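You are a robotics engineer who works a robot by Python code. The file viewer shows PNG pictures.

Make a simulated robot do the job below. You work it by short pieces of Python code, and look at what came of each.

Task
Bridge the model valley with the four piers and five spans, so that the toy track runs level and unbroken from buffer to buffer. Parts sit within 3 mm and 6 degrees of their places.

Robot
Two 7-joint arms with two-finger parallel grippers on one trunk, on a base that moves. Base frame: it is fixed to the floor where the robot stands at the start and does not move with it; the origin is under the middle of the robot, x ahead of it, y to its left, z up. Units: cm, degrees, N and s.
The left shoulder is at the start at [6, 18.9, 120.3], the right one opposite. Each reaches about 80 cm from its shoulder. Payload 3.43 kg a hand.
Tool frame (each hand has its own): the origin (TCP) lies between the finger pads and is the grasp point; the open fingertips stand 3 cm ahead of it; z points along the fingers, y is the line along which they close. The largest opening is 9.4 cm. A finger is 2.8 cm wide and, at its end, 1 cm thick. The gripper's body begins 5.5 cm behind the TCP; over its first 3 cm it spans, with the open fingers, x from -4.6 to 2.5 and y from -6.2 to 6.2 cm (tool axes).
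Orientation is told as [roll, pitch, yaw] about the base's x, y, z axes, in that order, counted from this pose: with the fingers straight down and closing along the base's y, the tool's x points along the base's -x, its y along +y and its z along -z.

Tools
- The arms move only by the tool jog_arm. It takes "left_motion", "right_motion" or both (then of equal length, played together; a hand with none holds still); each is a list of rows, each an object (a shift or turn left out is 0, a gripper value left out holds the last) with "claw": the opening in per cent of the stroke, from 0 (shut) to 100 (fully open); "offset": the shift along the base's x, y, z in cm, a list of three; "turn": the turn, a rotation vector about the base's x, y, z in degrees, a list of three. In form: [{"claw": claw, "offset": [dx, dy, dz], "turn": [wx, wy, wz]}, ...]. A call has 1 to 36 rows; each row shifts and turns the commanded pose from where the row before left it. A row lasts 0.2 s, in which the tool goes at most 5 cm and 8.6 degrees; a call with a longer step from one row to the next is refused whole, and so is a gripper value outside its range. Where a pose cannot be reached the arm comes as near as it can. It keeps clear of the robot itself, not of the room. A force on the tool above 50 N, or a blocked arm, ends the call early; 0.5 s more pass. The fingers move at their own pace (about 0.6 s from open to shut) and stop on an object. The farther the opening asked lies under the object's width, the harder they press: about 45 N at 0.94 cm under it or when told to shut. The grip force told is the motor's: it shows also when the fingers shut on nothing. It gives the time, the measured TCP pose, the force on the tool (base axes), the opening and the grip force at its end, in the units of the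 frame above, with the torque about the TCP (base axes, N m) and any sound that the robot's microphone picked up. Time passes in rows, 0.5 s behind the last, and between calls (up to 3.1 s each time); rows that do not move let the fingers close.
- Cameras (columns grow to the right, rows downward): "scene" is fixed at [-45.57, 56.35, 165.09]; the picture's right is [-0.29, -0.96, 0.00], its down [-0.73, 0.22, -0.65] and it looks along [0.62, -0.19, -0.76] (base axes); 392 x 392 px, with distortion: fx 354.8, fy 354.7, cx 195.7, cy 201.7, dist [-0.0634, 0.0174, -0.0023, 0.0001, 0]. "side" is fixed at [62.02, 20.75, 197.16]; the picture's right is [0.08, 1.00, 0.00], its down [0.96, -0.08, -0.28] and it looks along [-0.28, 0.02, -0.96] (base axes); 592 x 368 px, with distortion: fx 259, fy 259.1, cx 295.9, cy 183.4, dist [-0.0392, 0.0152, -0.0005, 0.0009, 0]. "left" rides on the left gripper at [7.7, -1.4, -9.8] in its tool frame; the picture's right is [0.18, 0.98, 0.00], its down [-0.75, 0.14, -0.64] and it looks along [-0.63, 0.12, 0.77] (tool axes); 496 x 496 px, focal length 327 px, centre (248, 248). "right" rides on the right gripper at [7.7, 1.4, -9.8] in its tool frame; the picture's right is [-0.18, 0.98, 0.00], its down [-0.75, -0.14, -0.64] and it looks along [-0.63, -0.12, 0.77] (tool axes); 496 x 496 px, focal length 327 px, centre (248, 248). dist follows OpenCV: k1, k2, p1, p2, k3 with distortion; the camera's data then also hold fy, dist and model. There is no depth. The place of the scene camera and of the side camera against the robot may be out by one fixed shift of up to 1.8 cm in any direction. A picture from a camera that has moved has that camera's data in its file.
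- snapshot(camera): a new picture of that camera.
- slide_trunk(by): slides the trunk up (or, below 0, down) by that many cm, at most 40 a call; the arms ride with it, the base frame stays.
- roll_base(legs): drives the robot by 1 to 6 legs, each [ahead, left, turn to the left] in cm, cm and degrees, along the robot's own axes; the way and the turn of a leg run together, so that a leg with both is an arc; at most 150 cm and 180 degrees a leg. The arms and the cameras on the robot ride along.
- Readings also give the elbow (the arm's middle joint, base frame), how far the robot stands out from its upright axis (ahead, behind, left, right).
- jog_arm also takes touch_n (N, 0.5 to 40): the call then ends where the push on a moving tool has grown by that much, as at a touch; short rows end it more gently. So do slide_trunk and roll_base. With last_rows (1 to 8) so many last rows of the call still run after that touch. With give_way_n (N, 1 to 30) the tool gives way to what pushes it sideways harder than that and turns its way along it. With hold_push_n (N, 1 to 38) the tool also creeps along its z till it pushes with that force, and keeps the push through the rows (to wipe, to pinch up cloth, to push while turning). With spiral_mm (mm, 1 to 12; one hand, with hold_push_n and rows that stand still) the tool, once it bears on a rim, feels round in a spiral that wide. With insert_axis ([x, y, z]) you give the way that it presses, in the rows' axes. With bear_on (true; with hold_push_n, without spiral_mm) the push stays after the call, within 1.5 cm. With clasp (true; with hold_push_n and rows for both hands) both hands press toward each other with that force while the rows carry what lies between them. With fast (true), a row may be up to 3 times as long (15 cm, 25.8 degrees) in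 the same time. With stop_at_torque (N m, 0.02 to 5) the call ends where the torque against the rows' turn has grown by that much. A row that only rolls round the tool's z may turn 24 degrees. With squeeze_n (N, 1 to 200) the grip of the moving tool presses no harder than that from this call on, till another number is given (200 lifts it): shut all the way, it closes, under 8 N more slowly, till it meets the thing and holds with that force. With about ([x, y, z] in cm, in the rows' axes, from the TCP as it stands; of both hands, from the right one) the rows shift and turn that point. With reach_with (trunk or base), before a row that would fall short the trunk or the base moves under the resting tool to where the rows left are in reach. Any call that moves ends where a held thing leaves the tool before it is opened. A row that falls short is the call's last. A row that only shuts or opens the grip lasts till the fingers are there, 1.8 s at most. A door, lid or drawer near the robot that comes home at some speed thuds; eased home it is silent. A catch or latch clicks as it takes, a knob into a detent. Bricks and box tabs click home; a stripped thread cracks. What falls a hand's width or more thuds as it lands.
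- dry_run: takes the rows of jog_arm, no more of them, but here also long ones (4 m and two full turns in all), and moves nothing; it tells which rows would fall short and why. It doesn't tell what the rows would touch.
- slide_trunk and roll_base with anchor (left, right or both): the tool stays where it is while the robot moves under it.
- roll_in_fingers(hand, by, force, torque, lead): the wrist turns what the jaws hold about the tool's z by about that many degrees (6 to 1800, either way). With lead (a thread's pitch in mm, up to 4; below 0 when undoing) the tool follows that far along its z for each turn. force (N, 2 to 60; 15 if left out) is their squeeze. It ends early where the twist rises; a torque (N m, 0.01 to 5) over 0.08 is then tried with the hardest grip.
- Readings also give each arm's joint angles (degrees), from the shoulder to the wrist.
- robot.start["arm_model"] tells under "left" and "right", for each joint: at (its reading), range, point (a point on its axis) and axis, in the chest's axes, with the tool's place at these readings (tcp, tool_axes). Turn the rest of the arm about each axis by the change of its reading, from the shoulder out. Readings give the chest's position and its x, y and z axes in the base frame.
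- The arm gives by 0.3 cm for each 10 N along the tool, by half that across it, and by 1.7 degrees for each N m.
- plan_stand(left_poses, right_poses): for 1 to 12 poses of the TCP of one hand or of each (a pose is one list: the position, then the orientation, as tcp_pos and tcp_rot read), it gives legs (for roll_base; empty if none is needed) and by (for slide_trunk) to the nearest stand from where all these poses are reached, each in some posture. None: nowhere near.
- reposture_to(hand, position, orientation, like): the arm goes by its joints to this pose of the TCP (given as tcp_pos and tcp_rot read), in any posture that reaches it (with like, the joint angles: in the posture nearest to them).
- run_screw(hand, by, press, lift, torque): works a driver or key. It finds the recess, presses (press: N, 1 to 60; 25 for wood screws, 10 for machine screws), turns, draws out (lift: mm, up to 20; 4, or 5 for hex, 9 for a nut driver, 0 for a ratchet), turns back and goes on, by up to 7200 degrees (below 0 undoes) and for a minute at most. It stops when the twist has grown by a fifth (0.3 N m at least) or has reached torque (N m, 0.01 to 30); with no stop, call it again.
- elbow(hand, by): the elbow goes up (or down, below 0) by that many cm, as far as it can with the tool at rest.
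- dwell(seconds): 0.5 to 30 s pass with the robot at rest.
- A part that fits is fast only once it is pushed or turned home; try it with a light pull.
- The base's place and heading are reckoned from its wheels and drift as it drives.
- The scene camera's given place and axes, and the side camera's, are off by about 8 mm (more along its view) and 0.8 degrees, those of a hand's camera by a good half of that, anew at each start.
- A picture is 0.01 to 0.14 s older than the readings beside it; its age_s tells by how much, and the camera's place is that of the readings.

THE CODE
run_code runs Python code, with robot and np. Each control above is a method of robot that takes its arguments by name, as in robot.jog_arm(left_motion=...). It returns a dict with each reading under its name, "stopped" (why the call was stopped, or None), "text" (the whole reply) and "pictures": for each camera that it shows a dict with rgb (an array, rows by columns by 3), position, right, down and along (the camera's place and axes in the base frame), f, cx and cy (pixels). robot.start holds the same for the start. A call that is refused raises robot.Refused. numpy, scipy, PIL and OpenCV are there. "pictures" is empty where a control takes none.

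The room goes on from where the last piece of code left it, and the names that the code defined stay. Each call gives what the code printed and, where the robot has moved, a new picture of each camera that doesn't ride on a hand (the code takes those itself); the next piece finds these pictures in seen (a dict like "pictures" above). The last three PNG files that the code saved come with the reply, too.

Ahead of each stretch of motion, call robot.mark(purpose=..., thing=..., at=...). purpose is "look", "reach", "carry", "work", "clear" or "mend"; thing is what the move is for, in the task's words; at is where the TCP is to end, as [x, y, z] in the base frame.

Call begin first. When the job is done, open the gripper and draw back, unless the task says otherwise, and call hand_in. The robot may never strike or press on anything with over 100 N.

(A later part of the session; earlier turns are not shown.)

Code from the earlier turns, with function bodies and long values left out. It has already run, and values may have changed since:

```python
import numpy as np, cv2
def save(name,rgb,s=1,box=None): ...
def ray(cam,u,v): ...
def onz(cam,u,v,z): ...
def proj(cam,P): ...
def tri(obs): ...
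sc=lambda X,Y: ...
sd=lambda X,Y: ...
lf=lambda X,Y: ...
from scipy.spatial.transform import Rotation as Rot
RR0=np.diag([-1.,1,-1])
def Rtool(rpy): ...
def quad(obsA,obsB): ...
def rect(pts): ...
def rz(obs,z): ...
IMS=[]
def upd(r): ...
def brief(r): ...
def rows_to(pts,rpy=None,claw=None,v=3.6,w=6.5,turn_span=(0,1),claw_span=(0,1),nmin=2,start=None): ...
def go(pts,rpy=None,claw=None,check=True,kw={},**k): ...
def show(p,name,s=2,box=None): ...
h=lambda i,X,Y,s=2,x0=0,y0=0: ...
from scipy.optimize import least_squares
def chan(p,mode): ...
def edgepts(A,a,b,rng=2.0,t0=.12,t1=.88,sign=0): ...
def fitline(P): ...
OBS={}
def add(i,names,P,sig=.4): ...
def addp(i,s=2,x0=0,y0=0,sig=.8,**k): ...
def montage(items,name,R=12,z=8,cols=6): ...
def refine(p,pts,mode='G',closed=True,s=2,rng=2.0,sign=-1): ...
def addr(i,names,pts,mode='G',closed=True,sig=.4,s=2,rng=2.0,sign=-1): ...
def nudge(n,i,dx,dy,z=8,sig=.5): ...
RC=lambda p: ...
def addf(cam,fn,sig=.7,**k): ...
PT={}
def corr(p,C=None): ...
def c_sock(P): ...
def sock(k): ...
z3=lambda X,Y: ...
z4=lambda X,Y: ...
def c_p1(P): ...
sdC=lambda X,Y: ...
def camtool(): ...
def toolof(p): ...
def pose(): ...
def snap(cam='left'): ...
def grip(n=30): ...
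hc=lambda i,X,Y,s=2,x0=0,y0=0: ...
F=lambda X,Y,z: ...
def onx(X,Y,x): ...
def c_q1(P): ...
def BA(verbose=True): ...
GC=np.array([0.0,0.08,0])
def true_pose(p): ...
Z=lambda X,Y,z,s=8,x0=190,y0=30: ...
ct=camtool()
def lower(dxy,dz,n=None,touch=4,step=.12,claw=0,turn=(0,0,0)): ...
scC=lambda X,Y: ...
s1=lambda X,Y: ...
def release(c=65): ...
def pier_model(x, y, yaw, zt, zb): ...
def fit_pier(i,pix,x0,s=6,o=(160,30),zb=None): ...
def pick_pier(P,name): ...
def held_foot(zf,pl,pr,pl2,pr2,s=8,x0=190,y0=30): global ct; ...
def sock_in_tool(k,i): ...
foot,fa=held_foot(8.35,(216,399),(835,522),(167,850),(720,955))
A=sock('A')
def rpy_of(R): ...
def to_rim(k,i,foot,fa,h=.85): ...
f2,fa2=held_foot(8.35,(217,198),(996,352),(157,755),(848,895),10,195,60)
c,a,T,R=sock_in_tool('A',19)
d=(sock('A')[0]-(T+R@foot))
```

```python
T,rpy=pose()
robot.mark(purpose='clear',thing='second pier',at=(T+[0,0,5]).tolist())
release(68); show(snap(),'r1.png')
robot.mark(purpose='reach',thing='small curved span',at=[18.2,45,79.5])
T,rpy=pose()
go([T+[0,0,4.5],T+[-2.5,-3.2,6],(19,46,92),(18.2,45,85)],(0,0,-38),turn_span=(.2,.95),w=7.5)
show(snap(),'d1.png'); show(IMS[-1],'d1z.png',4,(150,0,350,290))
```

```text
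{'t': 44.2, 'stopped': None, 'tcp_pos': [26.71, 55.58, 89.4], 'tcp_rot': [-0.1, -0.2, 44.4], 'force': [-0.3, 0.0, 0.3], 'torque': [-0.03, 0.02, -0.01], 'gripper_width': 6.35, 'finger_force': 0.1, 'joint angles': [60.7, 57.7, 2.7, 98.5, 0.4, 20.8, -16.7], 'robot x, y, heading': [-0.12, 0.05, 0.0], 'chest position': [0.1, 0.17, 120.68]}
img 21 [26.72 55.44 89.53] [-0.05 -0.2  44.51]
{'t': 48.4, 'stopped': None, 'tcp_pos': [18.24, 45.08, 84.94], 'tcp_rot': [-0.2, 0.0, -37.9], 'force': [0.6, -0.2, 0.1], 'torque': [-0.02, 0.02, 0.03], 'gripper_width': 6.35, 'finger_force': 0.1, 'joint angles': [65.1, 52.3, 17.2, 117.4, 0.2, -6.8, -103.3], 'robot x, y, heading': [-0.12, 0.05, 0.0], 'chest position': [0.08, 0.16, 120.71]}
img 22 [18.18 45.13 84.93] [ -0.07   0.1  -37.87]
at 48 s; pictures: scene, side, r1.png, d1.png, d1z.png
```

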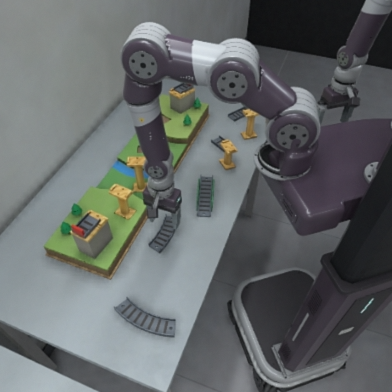

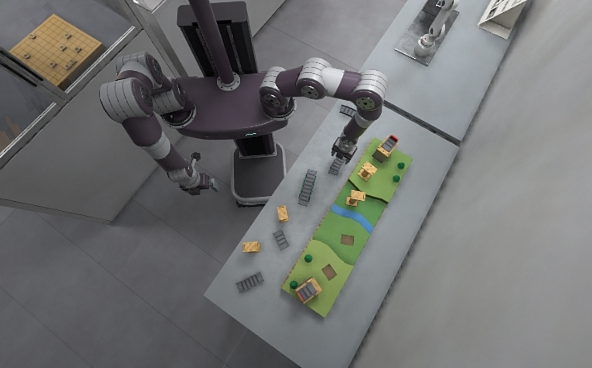

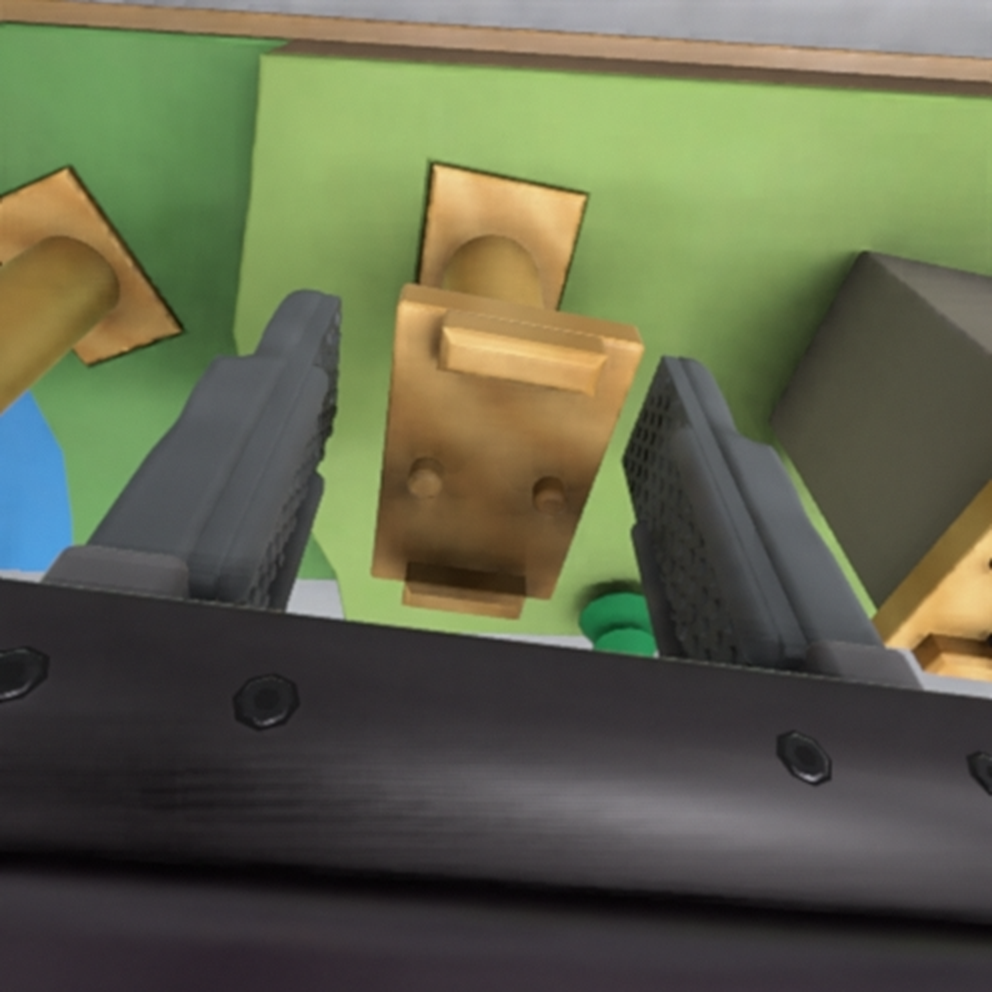

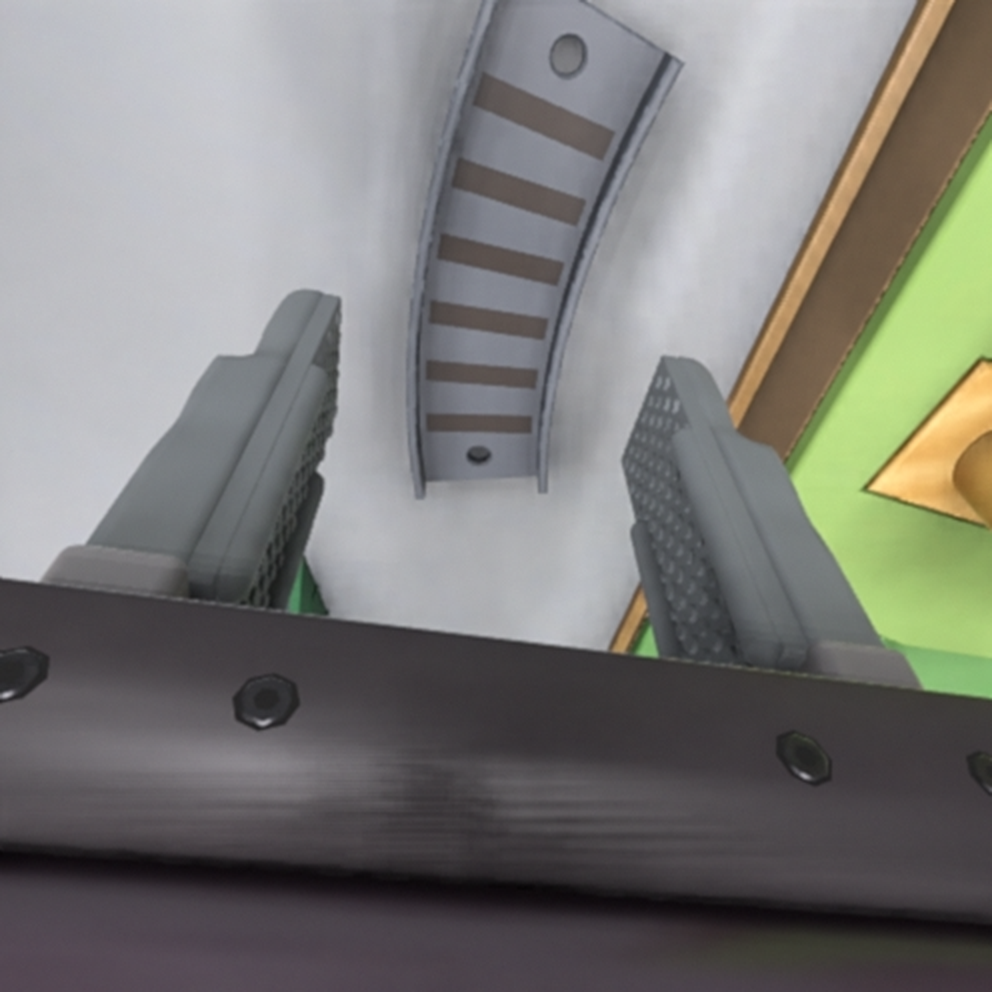

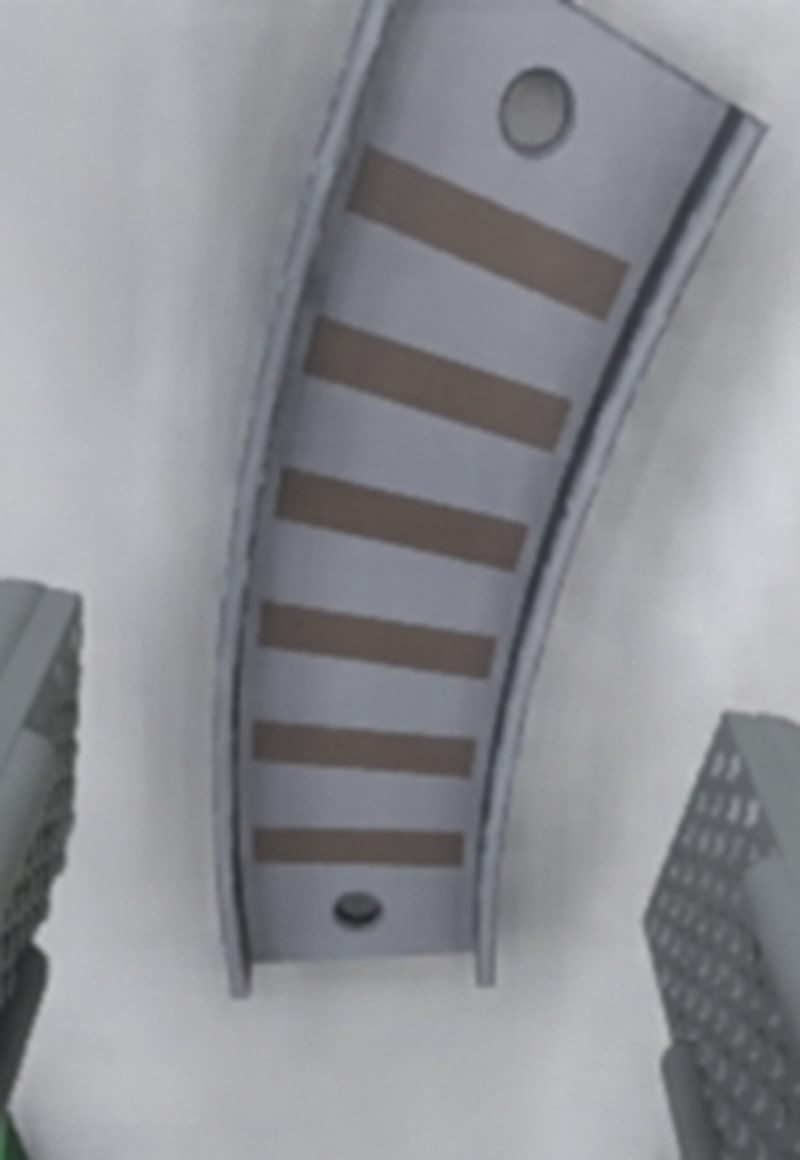

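```python
addp(22,4,150,0,.3,S2a=(537,111),S2b=(358,910),S2wo=(230,997),S2wi=(497,987),S2ui=(769,127))
addp(22,A0=(862,490),A3=(984,356),sig=.6)
addp(16,S2wo=(485,464),S2wi=(543,519),S2ui=(799,426),sig=.6)
addp(2,S2wo=(236,90),S2wi=(291,182),S2ui=(537,138),sig=.6)
SD=BA()
for n in 'S2a S2b S2wo S2wi S2ui S1a plate Q1b0'.split(): print(n,PT[n],SD[n])
print(np.linalg.norm(PT['S2a']-PT['S2b']),np.linalg.norm(PT['S2wo']-PT['S2wi']))
H=lambda X,Y,z:onz(*hc(22,X,Y,4,150,0),z)
zd=PT['S2a'][2];zw=PT['S2wo'][2]
print('hole dia',np.linalg.norm(H(499,104,zd)-H(575,118,zd)),np.linalg.norm(H(334,908,zd)-H(382,912,zd)))
T,R=true_pose(IMS[22])
for q in[(362,0),(300,200),(255,400),(222,600),(212,800),(769,127),(665,300),(605,420),(558,560),(515,750)]: print(q,R.T@(H(*q,zw)-T))
print(R.T@(PT['S2a']-T),R.T@(PT['S2b']-T))
```

```text
cost 1898.7 dof 382
X [-0.01  0.54  0.45  0.07  0.3  -0.21  0.02] +- [0.04 0.04 0.03 0.09 0.09 0.07 0.13] X tool [-0.69  0.12 -0.  ] stand {0: array([0., 0., 0.])}
scene rms 0.54  [('P1b3', [-1.6, -0.9])]
7 rms 0.4 [-0.    0.03  0.01 -0.06  0.04 -0.08] [('Q1c0', [0.7, 0.8])]
16 rms 0.52 [ 0.02  0.03  0.06  0.12 -0.11  0.01] [('abN', [-0.0, 1.7])]
18 rms 0.51 [-0.05 -0.   -0.05 -0.03  0.16 -0.01] [('B1', [0.8, -1.7])]
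19 rms 0.41 [ 0.05  0.03 -0.08 -0.02  0.01 -0.09] [('A3', [0.7, 0.5]), ('A0', [-0.8, -0.1])]
22 rms 33.78 [-0.04 -0.03  0.08 -0.04 -0.05  0.04] [('A0', [56.6, -66.1]), ('A3', [-62.7, 66.9])]
S2a [14.17 49.02 77.25] [0.04 0.05 0.12]
S2b [23.09 42.03 77.17] [0.07 0.05 0.12]
S2wo [23.19 39.58 77.99] [0.07 0.06 0.12]
S2wi [25.07 43.63 77.91] [0.09 0.05 0.13]
S2ui [15.29 51.13 78.21] [0.05 0.05 0.16]
S1a [-1.65 61.52 77.16] [0.06 0.05 0.15]
plate [ 7.28 63.6  77.11] [0.05 0.05 0.09]
Q1b0 [-8.95 64.28 77.5 ] [0.04 0.05 0.13]
11.324184325442431 4.456655673196549
hole dia 0.8688945221088779 0.7986568365187655
(362, 0) [ 6.17 -1.41  7.03]
(300, 200) [ 4.29 -1.78  7.03]
(255, 400) [ 2.11 -2.01  7.02]
(222, 600) [-0.49 -2.13  7.02]
(212, 800) [-3.61 -1.95  7.02]
(769, 127) [5.93 3.09 7.02]
(665, 300) [4.1  2.52 7.02]
(605, 420) [2.69 2.23 7.02]
(558, 560) [0.89 2.13 7.02]
(515, 750) [-1.94  2.28  7.02]
[5.53 0.67 7.76] [-5.79  0.62  7.83]
at 48 s; pictures: none, as the robot has not moved
```

```python
OBS[('A0',22)],OBS[('A3',22)]=OBS[('A3',22)],OBS[('A0',22)]
SD=BA()
for n in 'S2a S2b S2wo S2wi S2ui'.split(): print(n,PT[n])
T,R=true_pose(IMS[22]);a,b=PT['S2a'],PT['S2b'];u=(b-a)[:2]/np.linalg.norm((b-a)[:2]);n_=np.array([-u[1],u[0]])
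yaw=np.degrees(np.arctan2(u[1],u[0]));mid=(a+b)[:2]/2-.64*n_
ZG=79.42
tgt=np.r_[mid,ZG]-Rtool([0,0,yaw])@GC;print(tgt,yaw)
robot.mark(purpose='reach',thing='small curved span',at=tgt.tolist())
go([tgt+[0,0,2.5],tgt],(0,0,yaw),claw=60,v=1.2,turn_span=(0,.6),start=(T,rpy_of(R)),kw=dict(touch_n=4))
show(snap(),'e0.png')
```

```text
cost 246.6 dof 382
X [ 0.01  0.56  0.47  0.08  0.28 -0.19 -0.01] +- [0.04 0.04 0.03 0.09 0.09 0.07 0.13] X tool [-0.72  0.15 -0.  ] stand {0: array([0., 0., 0.])}
scene rms 0.55  [('P1b3', [-1.6, -0.9])]
7 rms 0.4 [-0.01  0.03  0.   -0.07  0.03 -0.07] [('Q1c0', [0.8, 0.7])]
16 rms 0.56 [ 0.03  0.04  0.04  0.13 -0.1  -0.  ] [('abN', [0.3, 1.7])]
18 rms 0.51 [-0.06  0.   -0.03 -0.02  0.17 -0.01] [('B1', [0.8, -1.7])]
19 rms 0.35 [ 0.04  0.04 -0.06 -0.01  0.03 -0.1 ] []
22 rms 0.26 [-0.01 -0.05 -0.   -0.1  -0.    0.02] []
S2a [14.19 48.98 77.33]
S2b [23.06 42.04 77.2 ]
S2wo [23.17 39.59 78.  ]
S2wi [25.02 43.62 77.93]
S2ui [15.3  51.07 78.32]
[18.18 44.94 79.42] -38.06360306082039
{'t': 51.3, 'stopped': None, 'tcp_pos': [18.25, 44.97, 79.41], 'tcp_rot': [0.2, 0.3, -38.2], 'force': [-0.2, 0.3, -0.3], 'torque': [0.03, 0.0, 0.0], 'gripper_width': 5.67, 'finger_force': 0.1, 'joint angles': [64.6, 63.2, 17.5, 110.4, 1.4, -11.5, -104.3], 'robot x, y, heading': [-0.12, 0.05, 0.0], 'chest position': [-0.05, 0.03, 120.82]}
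img 23 [18.15 44.74 79.51] [  0.19   0.3  -38.21]
at 51 s; pictures: scene, side, e0.png
```

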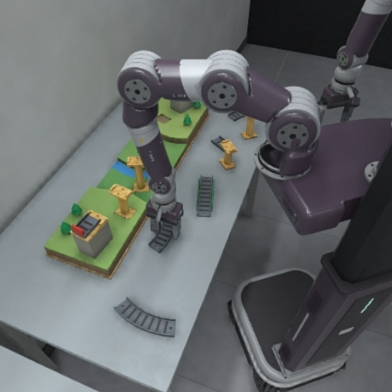

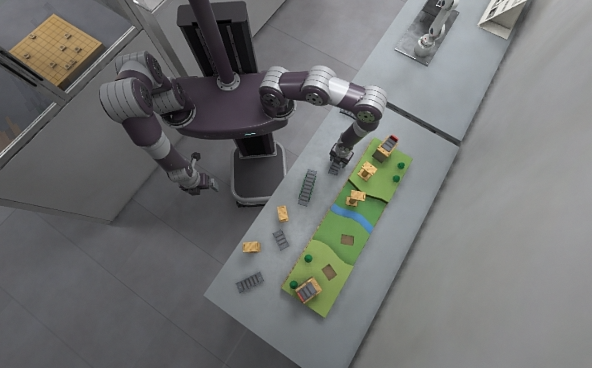

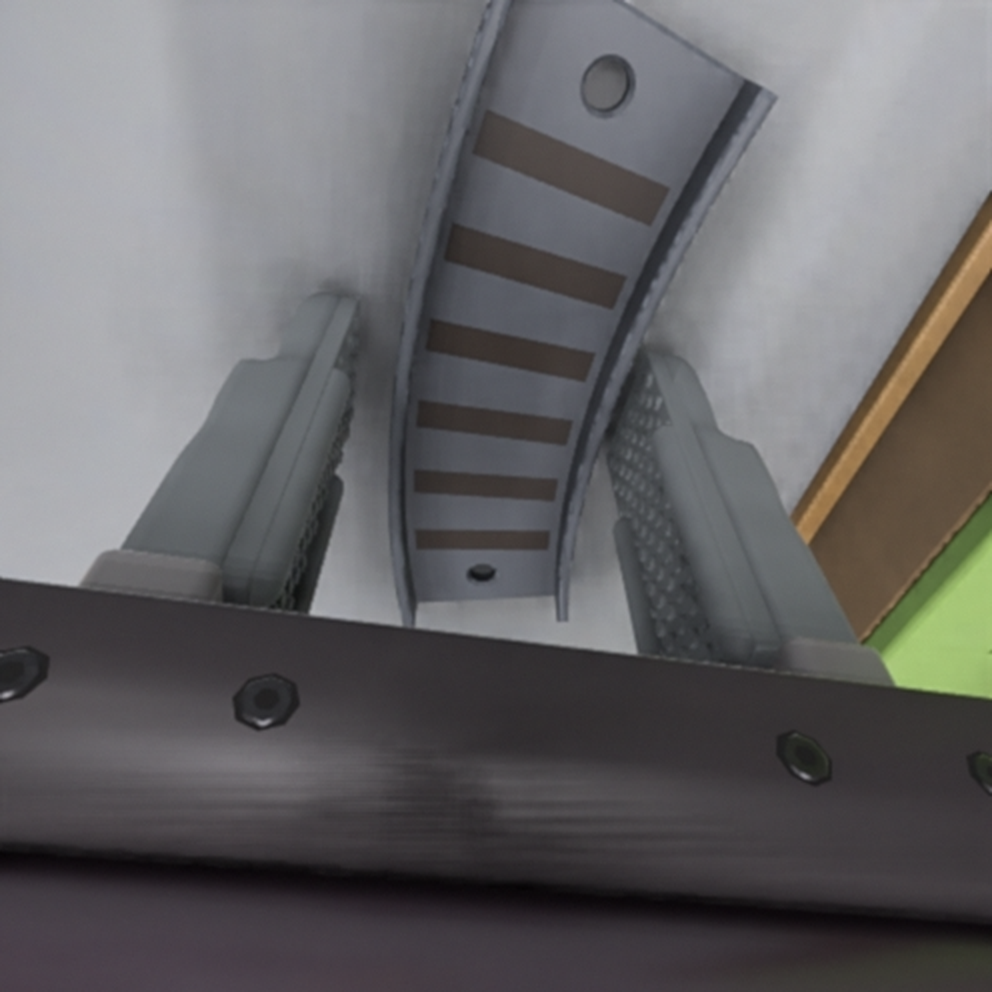

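```python
addp(23,S2a=(608,85),S2b=(482,573),S2ui=(778,97),S2wi=(569,622),sig=.4)
grip(200); show(snap(),'e1.png')
robot.mark(purpose='carry',thing='small curved span',at=[32.1,51.3,92.6])
T,_=pose()
go([T+[0,0,2.5]],claw=0,v=1.2)
show(snap(),'e2.png')
```

```text
{'t': 52.5, 'stopped': None, 'tcp_pos': [18.26, 44.97, 79.46], 'tcp_rot': [0.1, 0.3, -38.2], 'force': [0.5, -0.8, 0.5], 'torque': [0.05, 0.0, 0.03], 'gripper_width': 4.33, 'finger_force': 45.2, 'joint angles': [64.8, 63.2, 17.5, 110.4, 1.6, -11.3, -104.5], 'robot x, y, heading': [-0.12, 0.05, 0.0], 'chest position': [-0.05, 0.03, 120.82]}
img 24 [18.08 44.76 79.52] [  0.06   0.3  -38.24]
{'t': 53.6, 'stopped': None, 'tcp_pos': [18.19, 45.01, 81.86], 'tcp_rot': [0.0, 0.2, -38.3], 'force': [0.1, 0.0, 0.0], 'torque': [-0.03, 0.01, -0.01], 'gripper_width': 4.33, 'finger_force': 44.9, 'joint angles': [64.8, 57.8, 17.1, 114.5, 1.9, -9.6, -104.8], 'robot x, y, heading': [-0.12, 0.05, 0.0], 'chest position': [0.21, 0.16, 120.33]}
img 25 [18.1  44.93 81.98] [  0.06   0.34 -38.2 ]
at 54 s; pictures: scene, side, e1.png, e2.png
```

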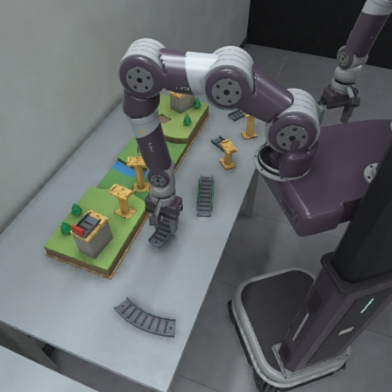

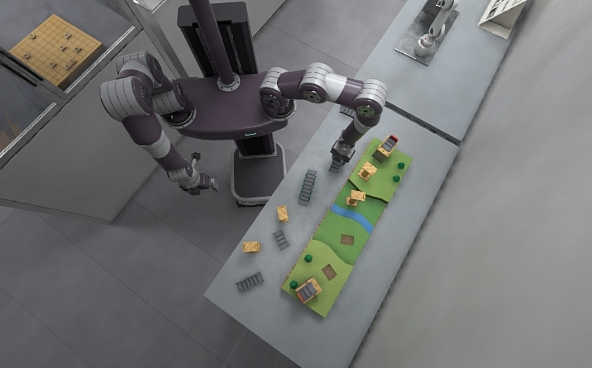

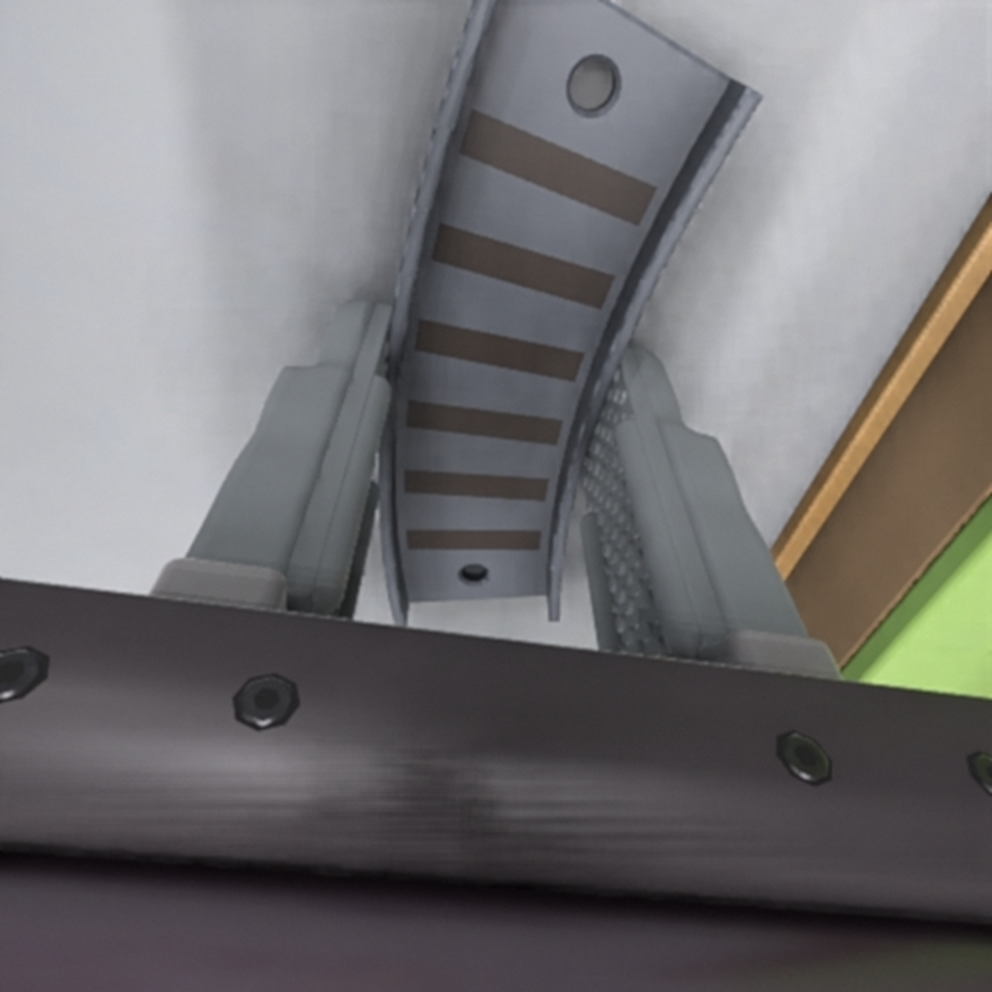

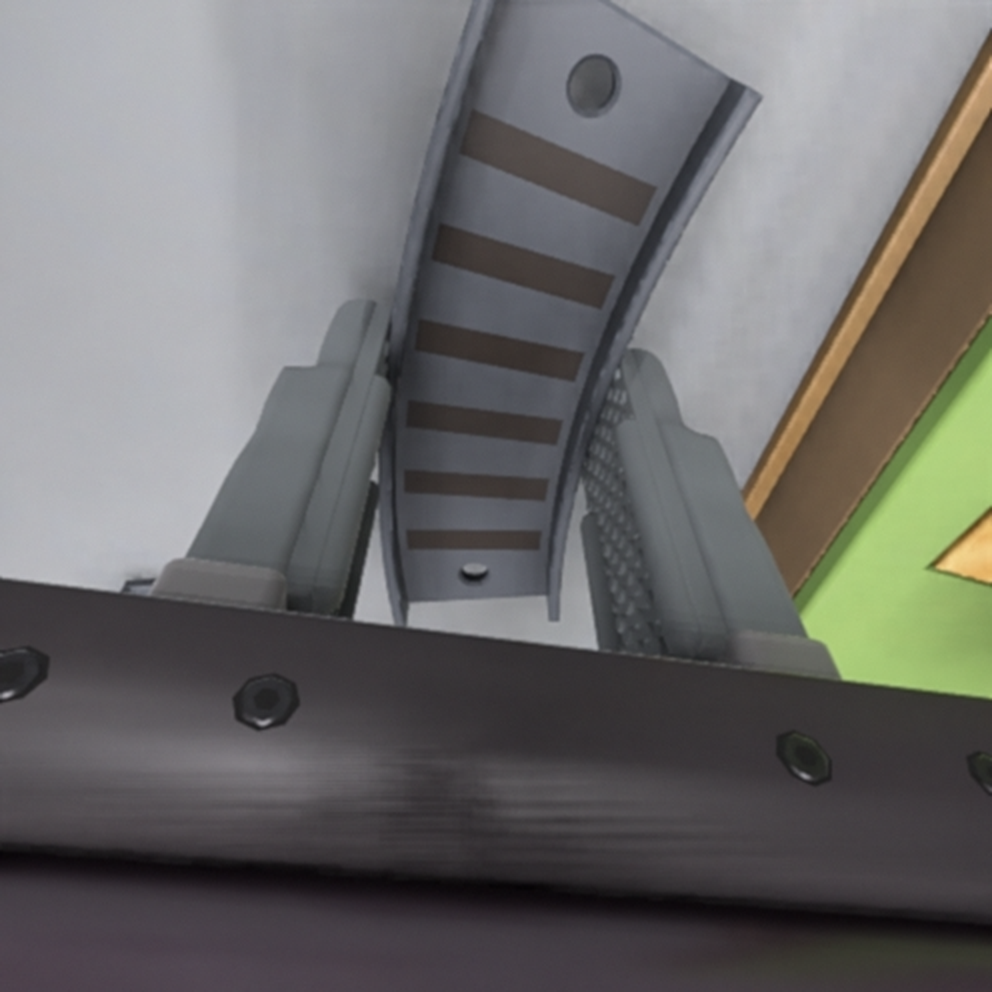

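```python
T,_=pose()
go([T+[0.5,0,4],(22,44.8,93),(28.3,44.9,95.3)],(0,0,-31),claw=0)
p=snap();show(p,'c1.png')
montage([('Apd',21,212.3,241.8),('Apu',21,273.8,249.3),('Bpd',15,213.8,244.8),('Bpu',15,276.3,254.3),('Ab1',18,462.8,223.8),('Ab1',2,336.3,242.3),('hn',25,296.5,42.5),('hf',25,236.5,286.3),('hf',24,236.5,286.3)],'m2.png',R=18,z=8,cols=3)
```

```text
{'t': 55.3, 'stopped': None, 'tcp_pos': [28.57, 44.93, 95.25], 'tcp_rot': [0.1, -0.3, -31.2], 'force': [0.7, -0.8, -1.1], 'torque': [-0.01, -0.05, 0.02], 'gripper_width': 4.33, 'finger_force': 44.8, 'joint angles': [49.5, 39.0, 7.9, 118.2, 1.5, 14.7, -82.2], 'robot x, y, heading': [-0.12, 0.05, 0.0], 'chest position': [0.25, 0.13, 120.33]}
img 26 [28.34 44.92 95.22] [ -0.04  -0.44 -31.22]
at 55 s; pictures: scene, side, c1.png, m2.png
```

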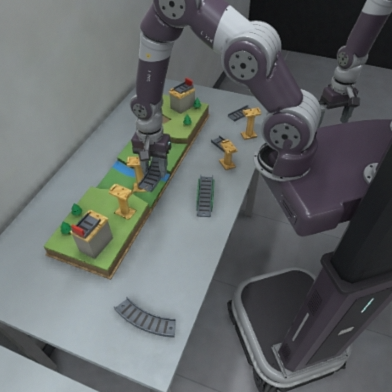

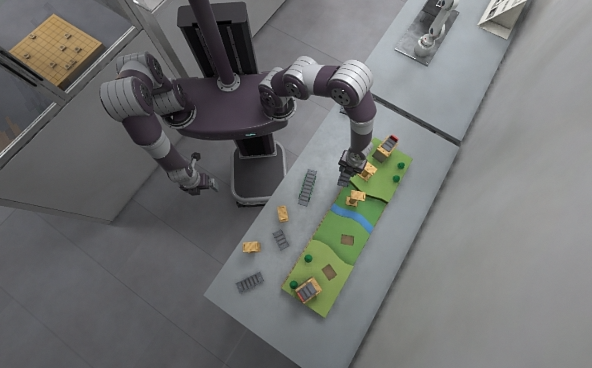

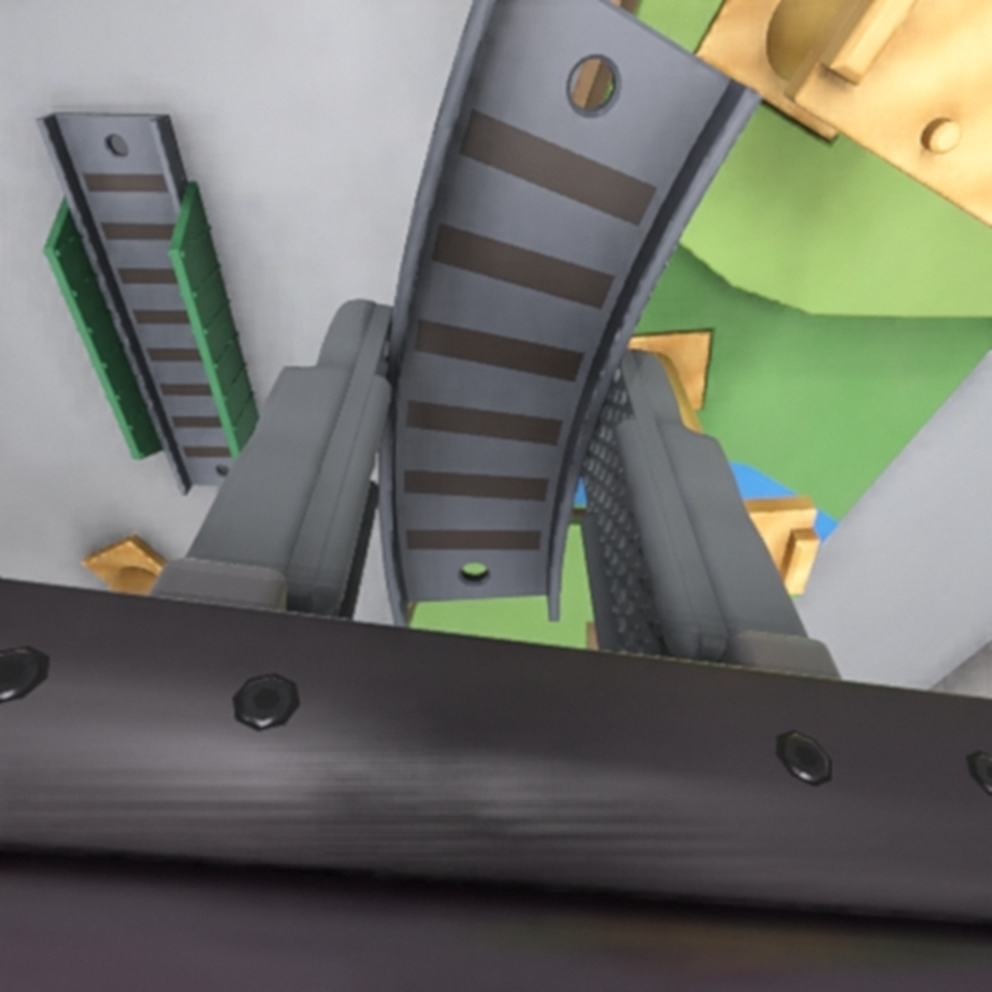

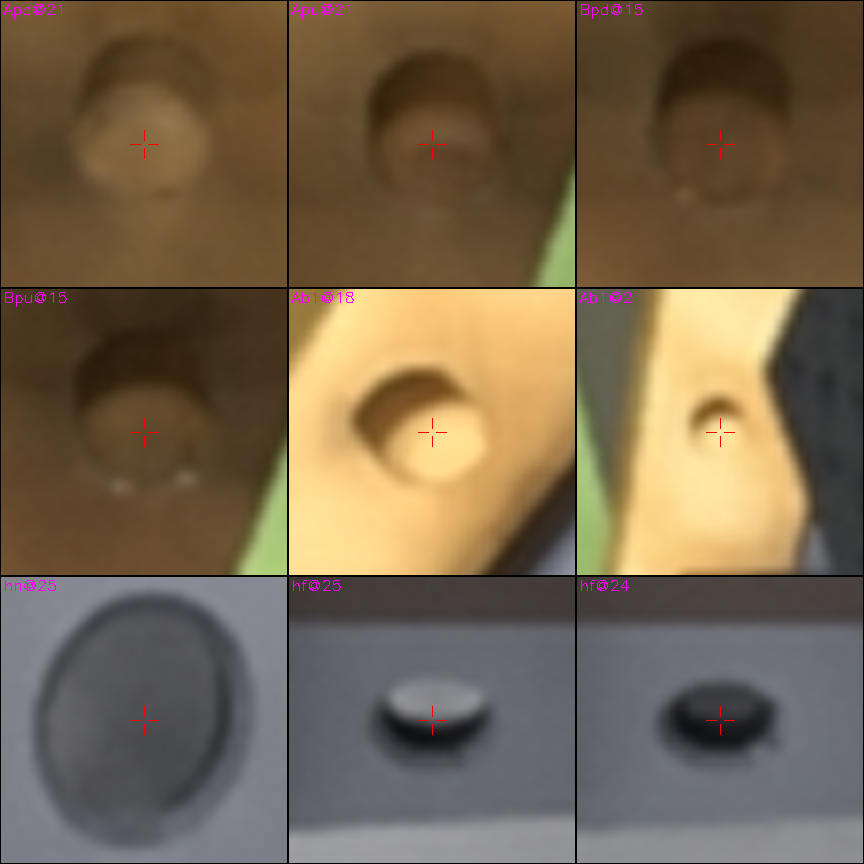

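```python
def addraw(i,sig=.4,**k):
    for n,(u,v) in k.items(): OBS[(n,i)]=(u,v,sig)
addraw(21,Apd=(212,241.2),Apu=(274.3,250.2)); addraw(15,Bpd=(214.2,245.4),Bpu=(276.7,254.5)); addraw(18,Ab1peg=(463.2,224.9)); addraw(2,Ab1peg=(336.3,243))
addp(21,A3=(429,160),A0=(590,191),B0=(69,165),B1=(186,332),B2=(89,367),abN=(261,56),sig=.5)
addp(15,B3=(442,140),B0=(586,169),A3=(897,367),A0=(959,439),sig=.5)
addp(26,Apd=(944,136),A3=(696,53),A2=(838,140),B1=(713,329),B2=(701,411),S3a=(117,145),S3b=(223,469),sig=.5)
addp(1,S3b=(249,39),sig=.5)
SD=BA()
print(PT['Apd'],PT['Ab1peg'],PT['S3b'],PT['S2a'],PT['S2b'])
ZP=90.55
def peg(n,i,z=None): u,v,_=OBS[(n,i)]; return onz(corr(IMS[i]),u,v,z or ZP)
for z in(PT['Apd'][2],):
    for n,i in[('Apd',21),('Apd',26),('Apu',21),('Bpd',15),('Bpu',15),('Ab1peg',18)]: print(n,i,peg(n,i,z))
for k in 'AB':
    c,_,_,_,a=sock(k);print(k,c[:2]-1.1*np.array([np.cos(np.radians(a)),np.sin(np.radians(a))]),c[:2]+1.1*np.array([np.cos(np.radians(a)),np.sin(np.radians(a))]))
T,R=true_pose(IMS[23]);print(R.T@(PT['S2a']-T),R.T@(PT['S2b']-T))
ct=camtool()
for z in(2.2,2.3): 
    hn,hf=onz(ct,296.5,42.5,z),onz(ct,236.5,286.6,z);print(hn,hf,np.linalg.norm(hn-hf))
```

```text
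cost 323.2 dof 420
X [ 0.05  0.56  0.47  0.03  0.23 -0.2  -0.08] +- [0.04 0.03 0.03 0.08 0.08 0.06 0.13] X tool [-0.71  0.18 -0.  ] stand {0: array([0., 0., 0.])}
scene rms 0.55  [('P1b3', [-1.6, -0.9])]
16 rms 0.61 [ 0.02  0.04  0.04  0.11 -0.1   0.02] [('abN', [0.2, 1.8])]
18 rms 0.51 [-0.07 -0.01 -0.   -0.04  0.17 -0.02] [('B1', [0.6, -1.7])]
19 rms 0.42 [ 0.03  0.02 -0.03 -0.04  0.03 -0.1 ] [('A3', [0.8, 0.6])]
22 rms 0.31 [-0.05 -0.05  0.02 -0.13 -0.01  0.02] []
23 rms 0.16 [ 0.05  0.05 -0.03  0.06  0.03  0.03] []
26 rms 1.04 [ 0.06 -0.04 -0.06 -0.15 -0.05  0.14] [('A3', [-1.2, 1.0]), ('A2', [-2.3, 0.8]), ('B2', [1.1, -1.3])]
[27.32 54.47 90.99] [19.57 63.02 90.58] [36.96 26.16 77.25] [14.18 48.99 77.37] [23.04 42.03 77.24]
Apd 21 [27.31 54.48 90.99]
Apd 26 [27.32 54.45 90.99]
Apu 21 [25.86 55.96 90.99]
Bpd 15 [39.29 48.01 90.99]
Bpu 15 [37.3  48.54 90.99]
Ab1peg 18 [19.68 62.59 90.99]
A [26.02 56.34] [27.56 54.77]
B [37.26 48.97] [39.38 48.39]
[5.73 0.81 2.16] [-5.53  0.82  2.21]
[5.67 0.6  2.2 ] [-5.6   0.59  2.2 ] 11.267088621696148
[5.66 0.61 2.3 ] [-5.7   0.61  2.3 ] 11.360979960183391
at 55 s; pictures: none, as the robot has not moved
```

```python
OBS.pop(('Apd',26));OBS.pop(('A2',26));PT.pop('Apd');SD=BA(False)
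ZP=90.57
for n,i in[('Apd',21),('Apu',21),('Bpd',15),('Bpu',15),('Ab1peg',18)]: print(n,i,peg(n,i))
print(onz(*hc(26,944,136),ZP))
def sockpeg(k,s):
    c,_,_,_,a=sock(k);return np.r_[c[:2]+s*1.09*np.array([np.cos(np.radians(a)),np.sin(np.radians(a))]),ZP]
PEG={'Ad':(peg('Apd',21)+sockpeg('A',1))/2,'Au':(peg('Apu',21)+sockpeg('A',-1))/2,'Bd':(peg('Bpd',15)+sockpeg('B',1))/2,'Bu':(peg('Bpu',15)+sockpeg('B',-1))/2,'Ab1':PT['Ab1peg']}
print(PEG,np.linalg.norm(PEG['Ad']-PEG['Bu']))
def span_pose(hn,hf,pn,pf,zdeck):
    "tool pose that puts the holes hn,hf (tool frame) over pegs pn,pf, deck top at zdeck"
    v=RR0@(hf-hn);w=pf-pn;yaw=np.degrees(np.arctan2(w[1],w[0])-np.arctan2(v[1],v[0]))
    T=np.r_[((pn+pf)/2)[:2],zdeck]-Rtool([0,0,yaw])@((hn+hf)/2);return T,yaw
ct=camtool();hn,hf=onz(ct,296.5,42.5,2.19),onz(ct,236.5,286.6,2.22)
ZD=90.42
tgt,yaw=span_pose(hn,hf,PEG['Ad'],PEG['Bu'],ZD+.85);print(tgt,yaw)
T,R=true_pose(IMS[26])
go([tgt+[-.8,-1.4,1.2],tgt],(0,0,yaw),claw=0,v=2,start=(T,rpy_of(R)))
p=snap();show(p,'c1.png');show(p,'c1z.png',5,(200,0,420,130));show(p,'c2z.png',8,(180,240,310,330))
```

```text
Apd 21 [27.55 54.75 90.57]
Apu 21 [26.02 56.31 90.57]
Bpd 15 [39.37 48.35 90.57]
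Bpu 15 [37.28 48.91 90.57]
Ab1peg 18 [19.58 63.02 90.57]
[27.49 54.67 90.57]
{'Ad': array([27.55, 54.76, 90.57]), 'Au': array([26.02, 56.32, 90.57]), 'Bd': array([39.37, 48.37, 90.57]), 'Bu': array([37.27, 48.94, 90.57]), 'Ab1': array([19.58, 63.02, 90.58])} 11.328390368377358
[32.12 51.32 93.47] -30.926877219537406
{'t': 56.8, 'stopped': None, 'tcp_pos': [32.29, 51.41, 93.49], 'tcp_rot': [0.1, 0.2, -31.2], 'force': [-0.3, -0.4, -0.7], 'torque': [0.0, 0.01, 0.03], 'gripper_width': 4.33, 'finger_force': 45.3, 'joint angles': [51.1, 50.0, 3.9, 101.3, -0.6, 24.7, -81.8], 'robot x, y, heading': [-0.12, 0.05, 0.0], 'chest position': [0.23, 0.26, 120.35]}
img 27 [32.06 51.34 93.55] [  0.01   0.29 -31.17]
at 57 s; pictures: scene, side, c1.png, c1z.png, c2z.png
```

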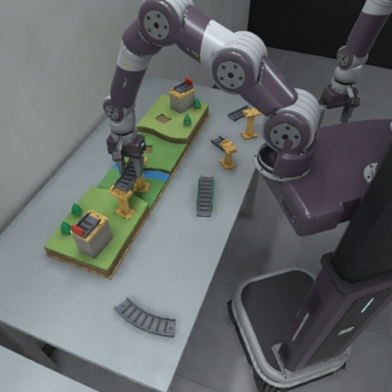

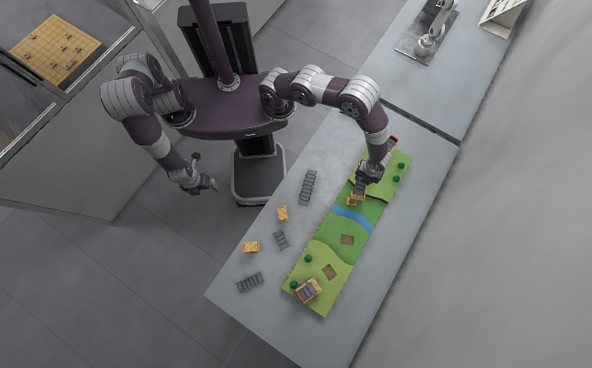

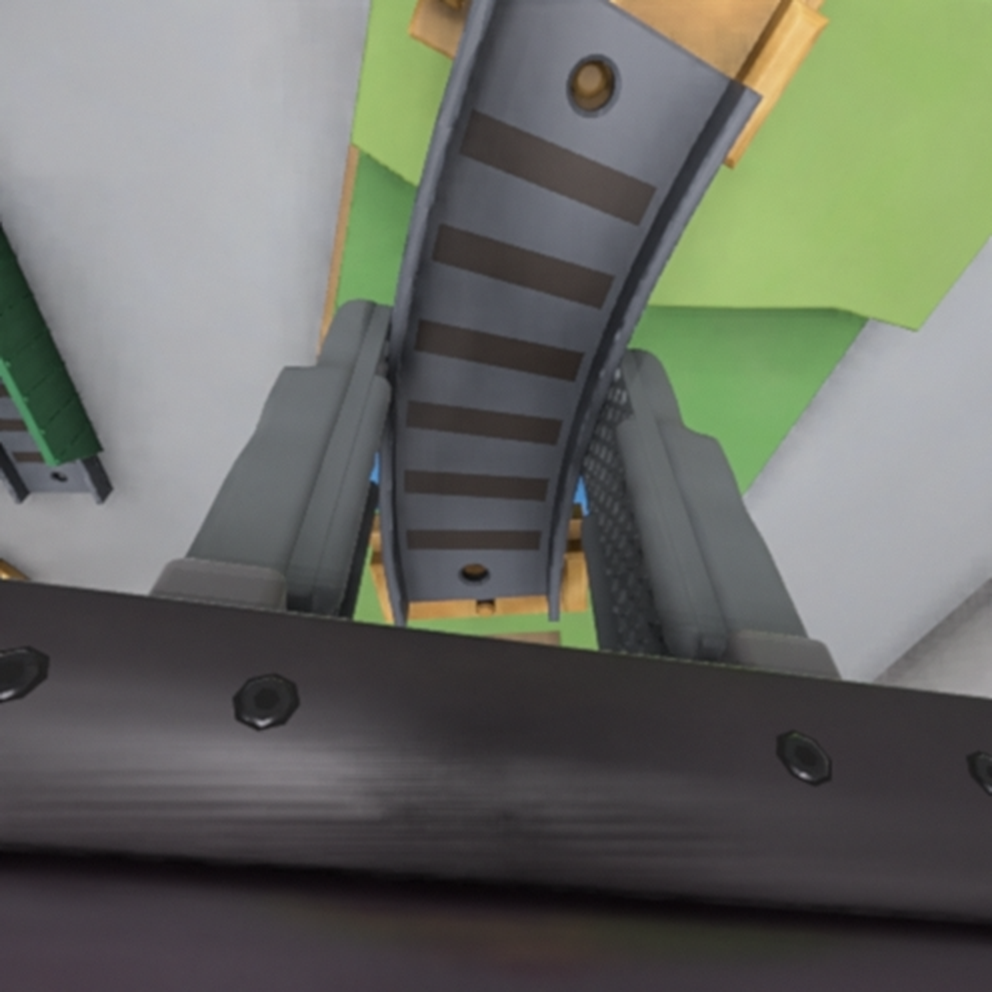

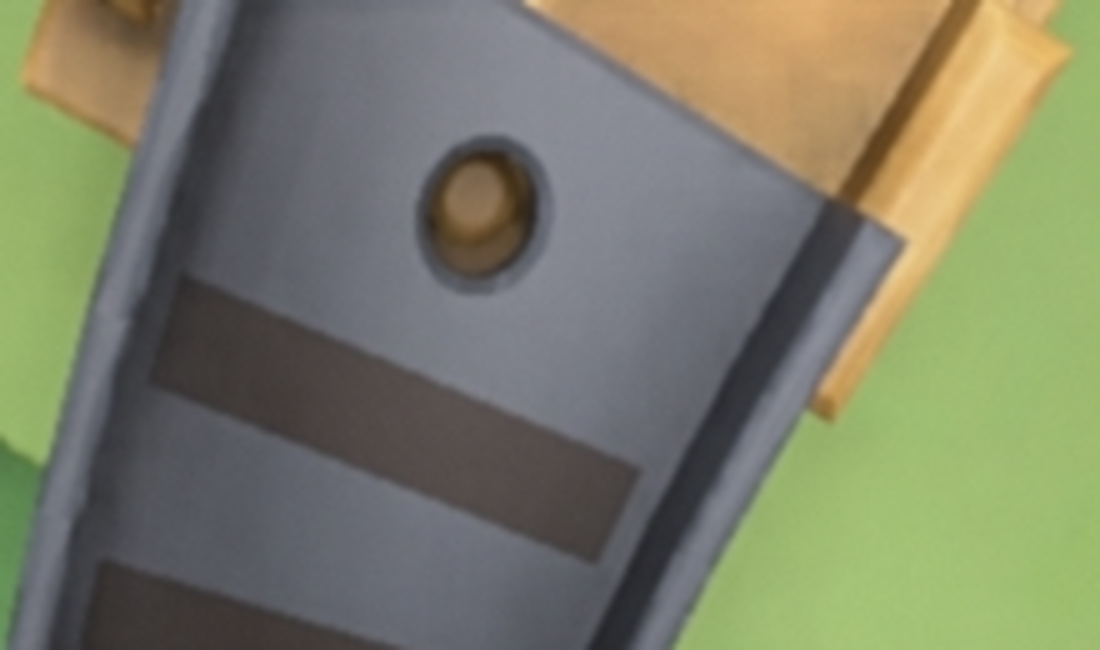

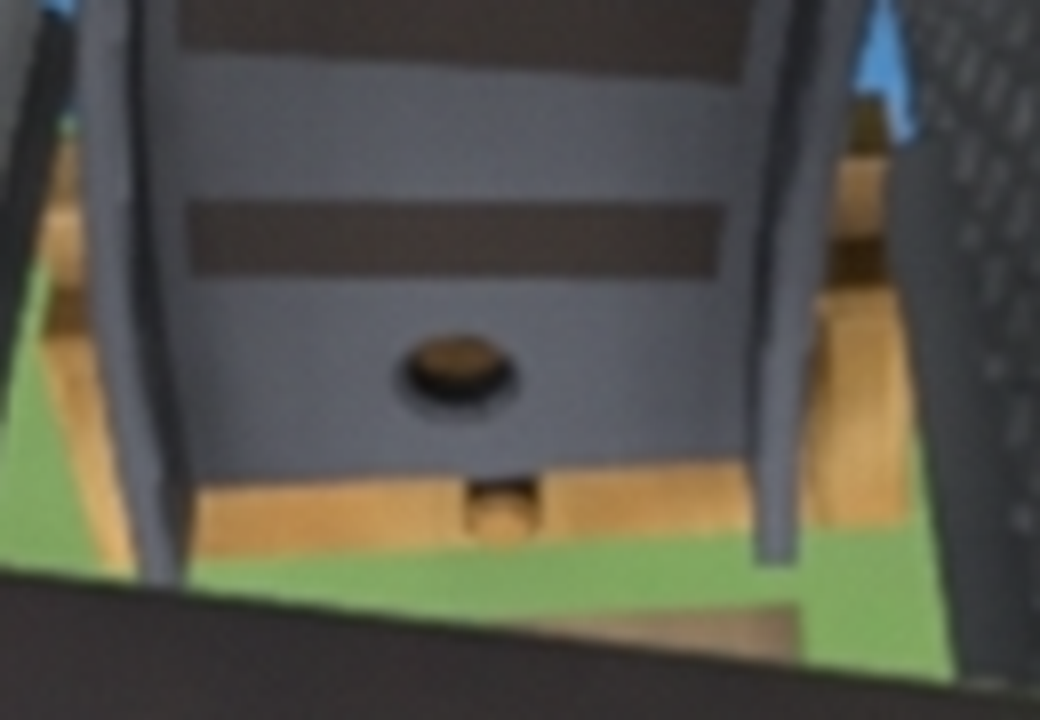

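```python
def rel_check(i,hn,hf,obs,pn,pf):
    """obs: list of (world point, pixel). Refine the tool pose (x,y,yaw) of picture i; return correction."""
    p=IMS[i];T,R=true_pose(p);ct=camtool()
    def pose_(x): return T+np.r_[x[:2],x[3]],Rot.from_euler('z',x[2],degrees=True).as_matrix()@R
    def res(x):
        T_,R_=pose_(x)
        return np.r_[np.concatenate([(proj(ct,R_.T@(P-T_))[0]-uv)/.6 for P,uv in obs]),x[:2]/.15,x[2]/.3,x[3]/.06]
    r=least_squares(res,np.zeros(4));T_,R_=pose_(r.x)
    en,ef=pn-(T_+R_@hn),pf-(T_+R_@hf);v=(pf-pn)[:2]
    dyaw=np.degrees((v[0]*(ef-en)[1]-v[1]*(ef-en)[0])/(v@v))
    d=(en+ef)/2;print('pose fix',r.x,'res',r.fun.round(1),'\nerr near',en,'far',ef,'shift',d,'dyaw',round(dyaw,2));return d,dyaw
px=lambda X,Y,s,x0,y0:np.array([x0+(X+.5)/s-.5,y0+(Y+.5)/s-.5])
d,dy=rel_check(27,hn,hf,[(PEG['Ad'],px(474,195,5,200,0)),(PEG['Bd'],px(502,522,8,180,240))],PEG['Ad'],PEG['Bu'])
```

```text
pose fix [ 0.03 -0.05 -0.09 -0.05] res [ 0.   0.3 -0.1 -0.7  0.2 -0.4 -0.3 -0.8] 
err near [ 0.    0.02 -0.77] far [ 0.08  0.05 -0.69] shift [ 0.04  0.03 -0.73] dyaw 0.33
at 57 s; pictures: none, as the robot has not moved
```

```python
lower(d[:2],1.4,step=.14,turn=(0,0,dy),touch=3.5)
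p=snap();show(p,'c1.png');show(p,'c1z.png',5,(200,0,420,130));show(p,'c2z.png',8,(180,240,310,330))
```

```text
{'t': 58.7, 'stopped': "stopped in row 7 (left hand): the force on the tool changed by as much as was asked; the commanded pose now lies on the row's line, as far along as the tool got", 'tcp_pos': [32.38, 51.48, 92.88], 'tcp_rot': [0.2, 0.4, -30.7], 'force': [-0.1, 0.2, 0.9], 'torque': [0.1, 0.09, -0.04], 'gripper_width': 4.33, 'finger_force': 44.5, 'joint angles': [51.0, 50.9, 4.1, 100.5, -0.9, 24.3, -81.0], 'robot x, y, heading': [-0.12, 0.05, 0.0], 'chest position': [0.21, 0.23, 120.35]}
  >> stopped in row 7 (left hand): the force on the tool changed by as much as was asked; the commanded pose now lies on the row's line, as far along as the tool got
img 28 [32.2  51.44 92.93] [  0.07   0.42 -30.72]
at 59 s; pictures: scene, side, c1.png, c1z.png, c2z.png
```

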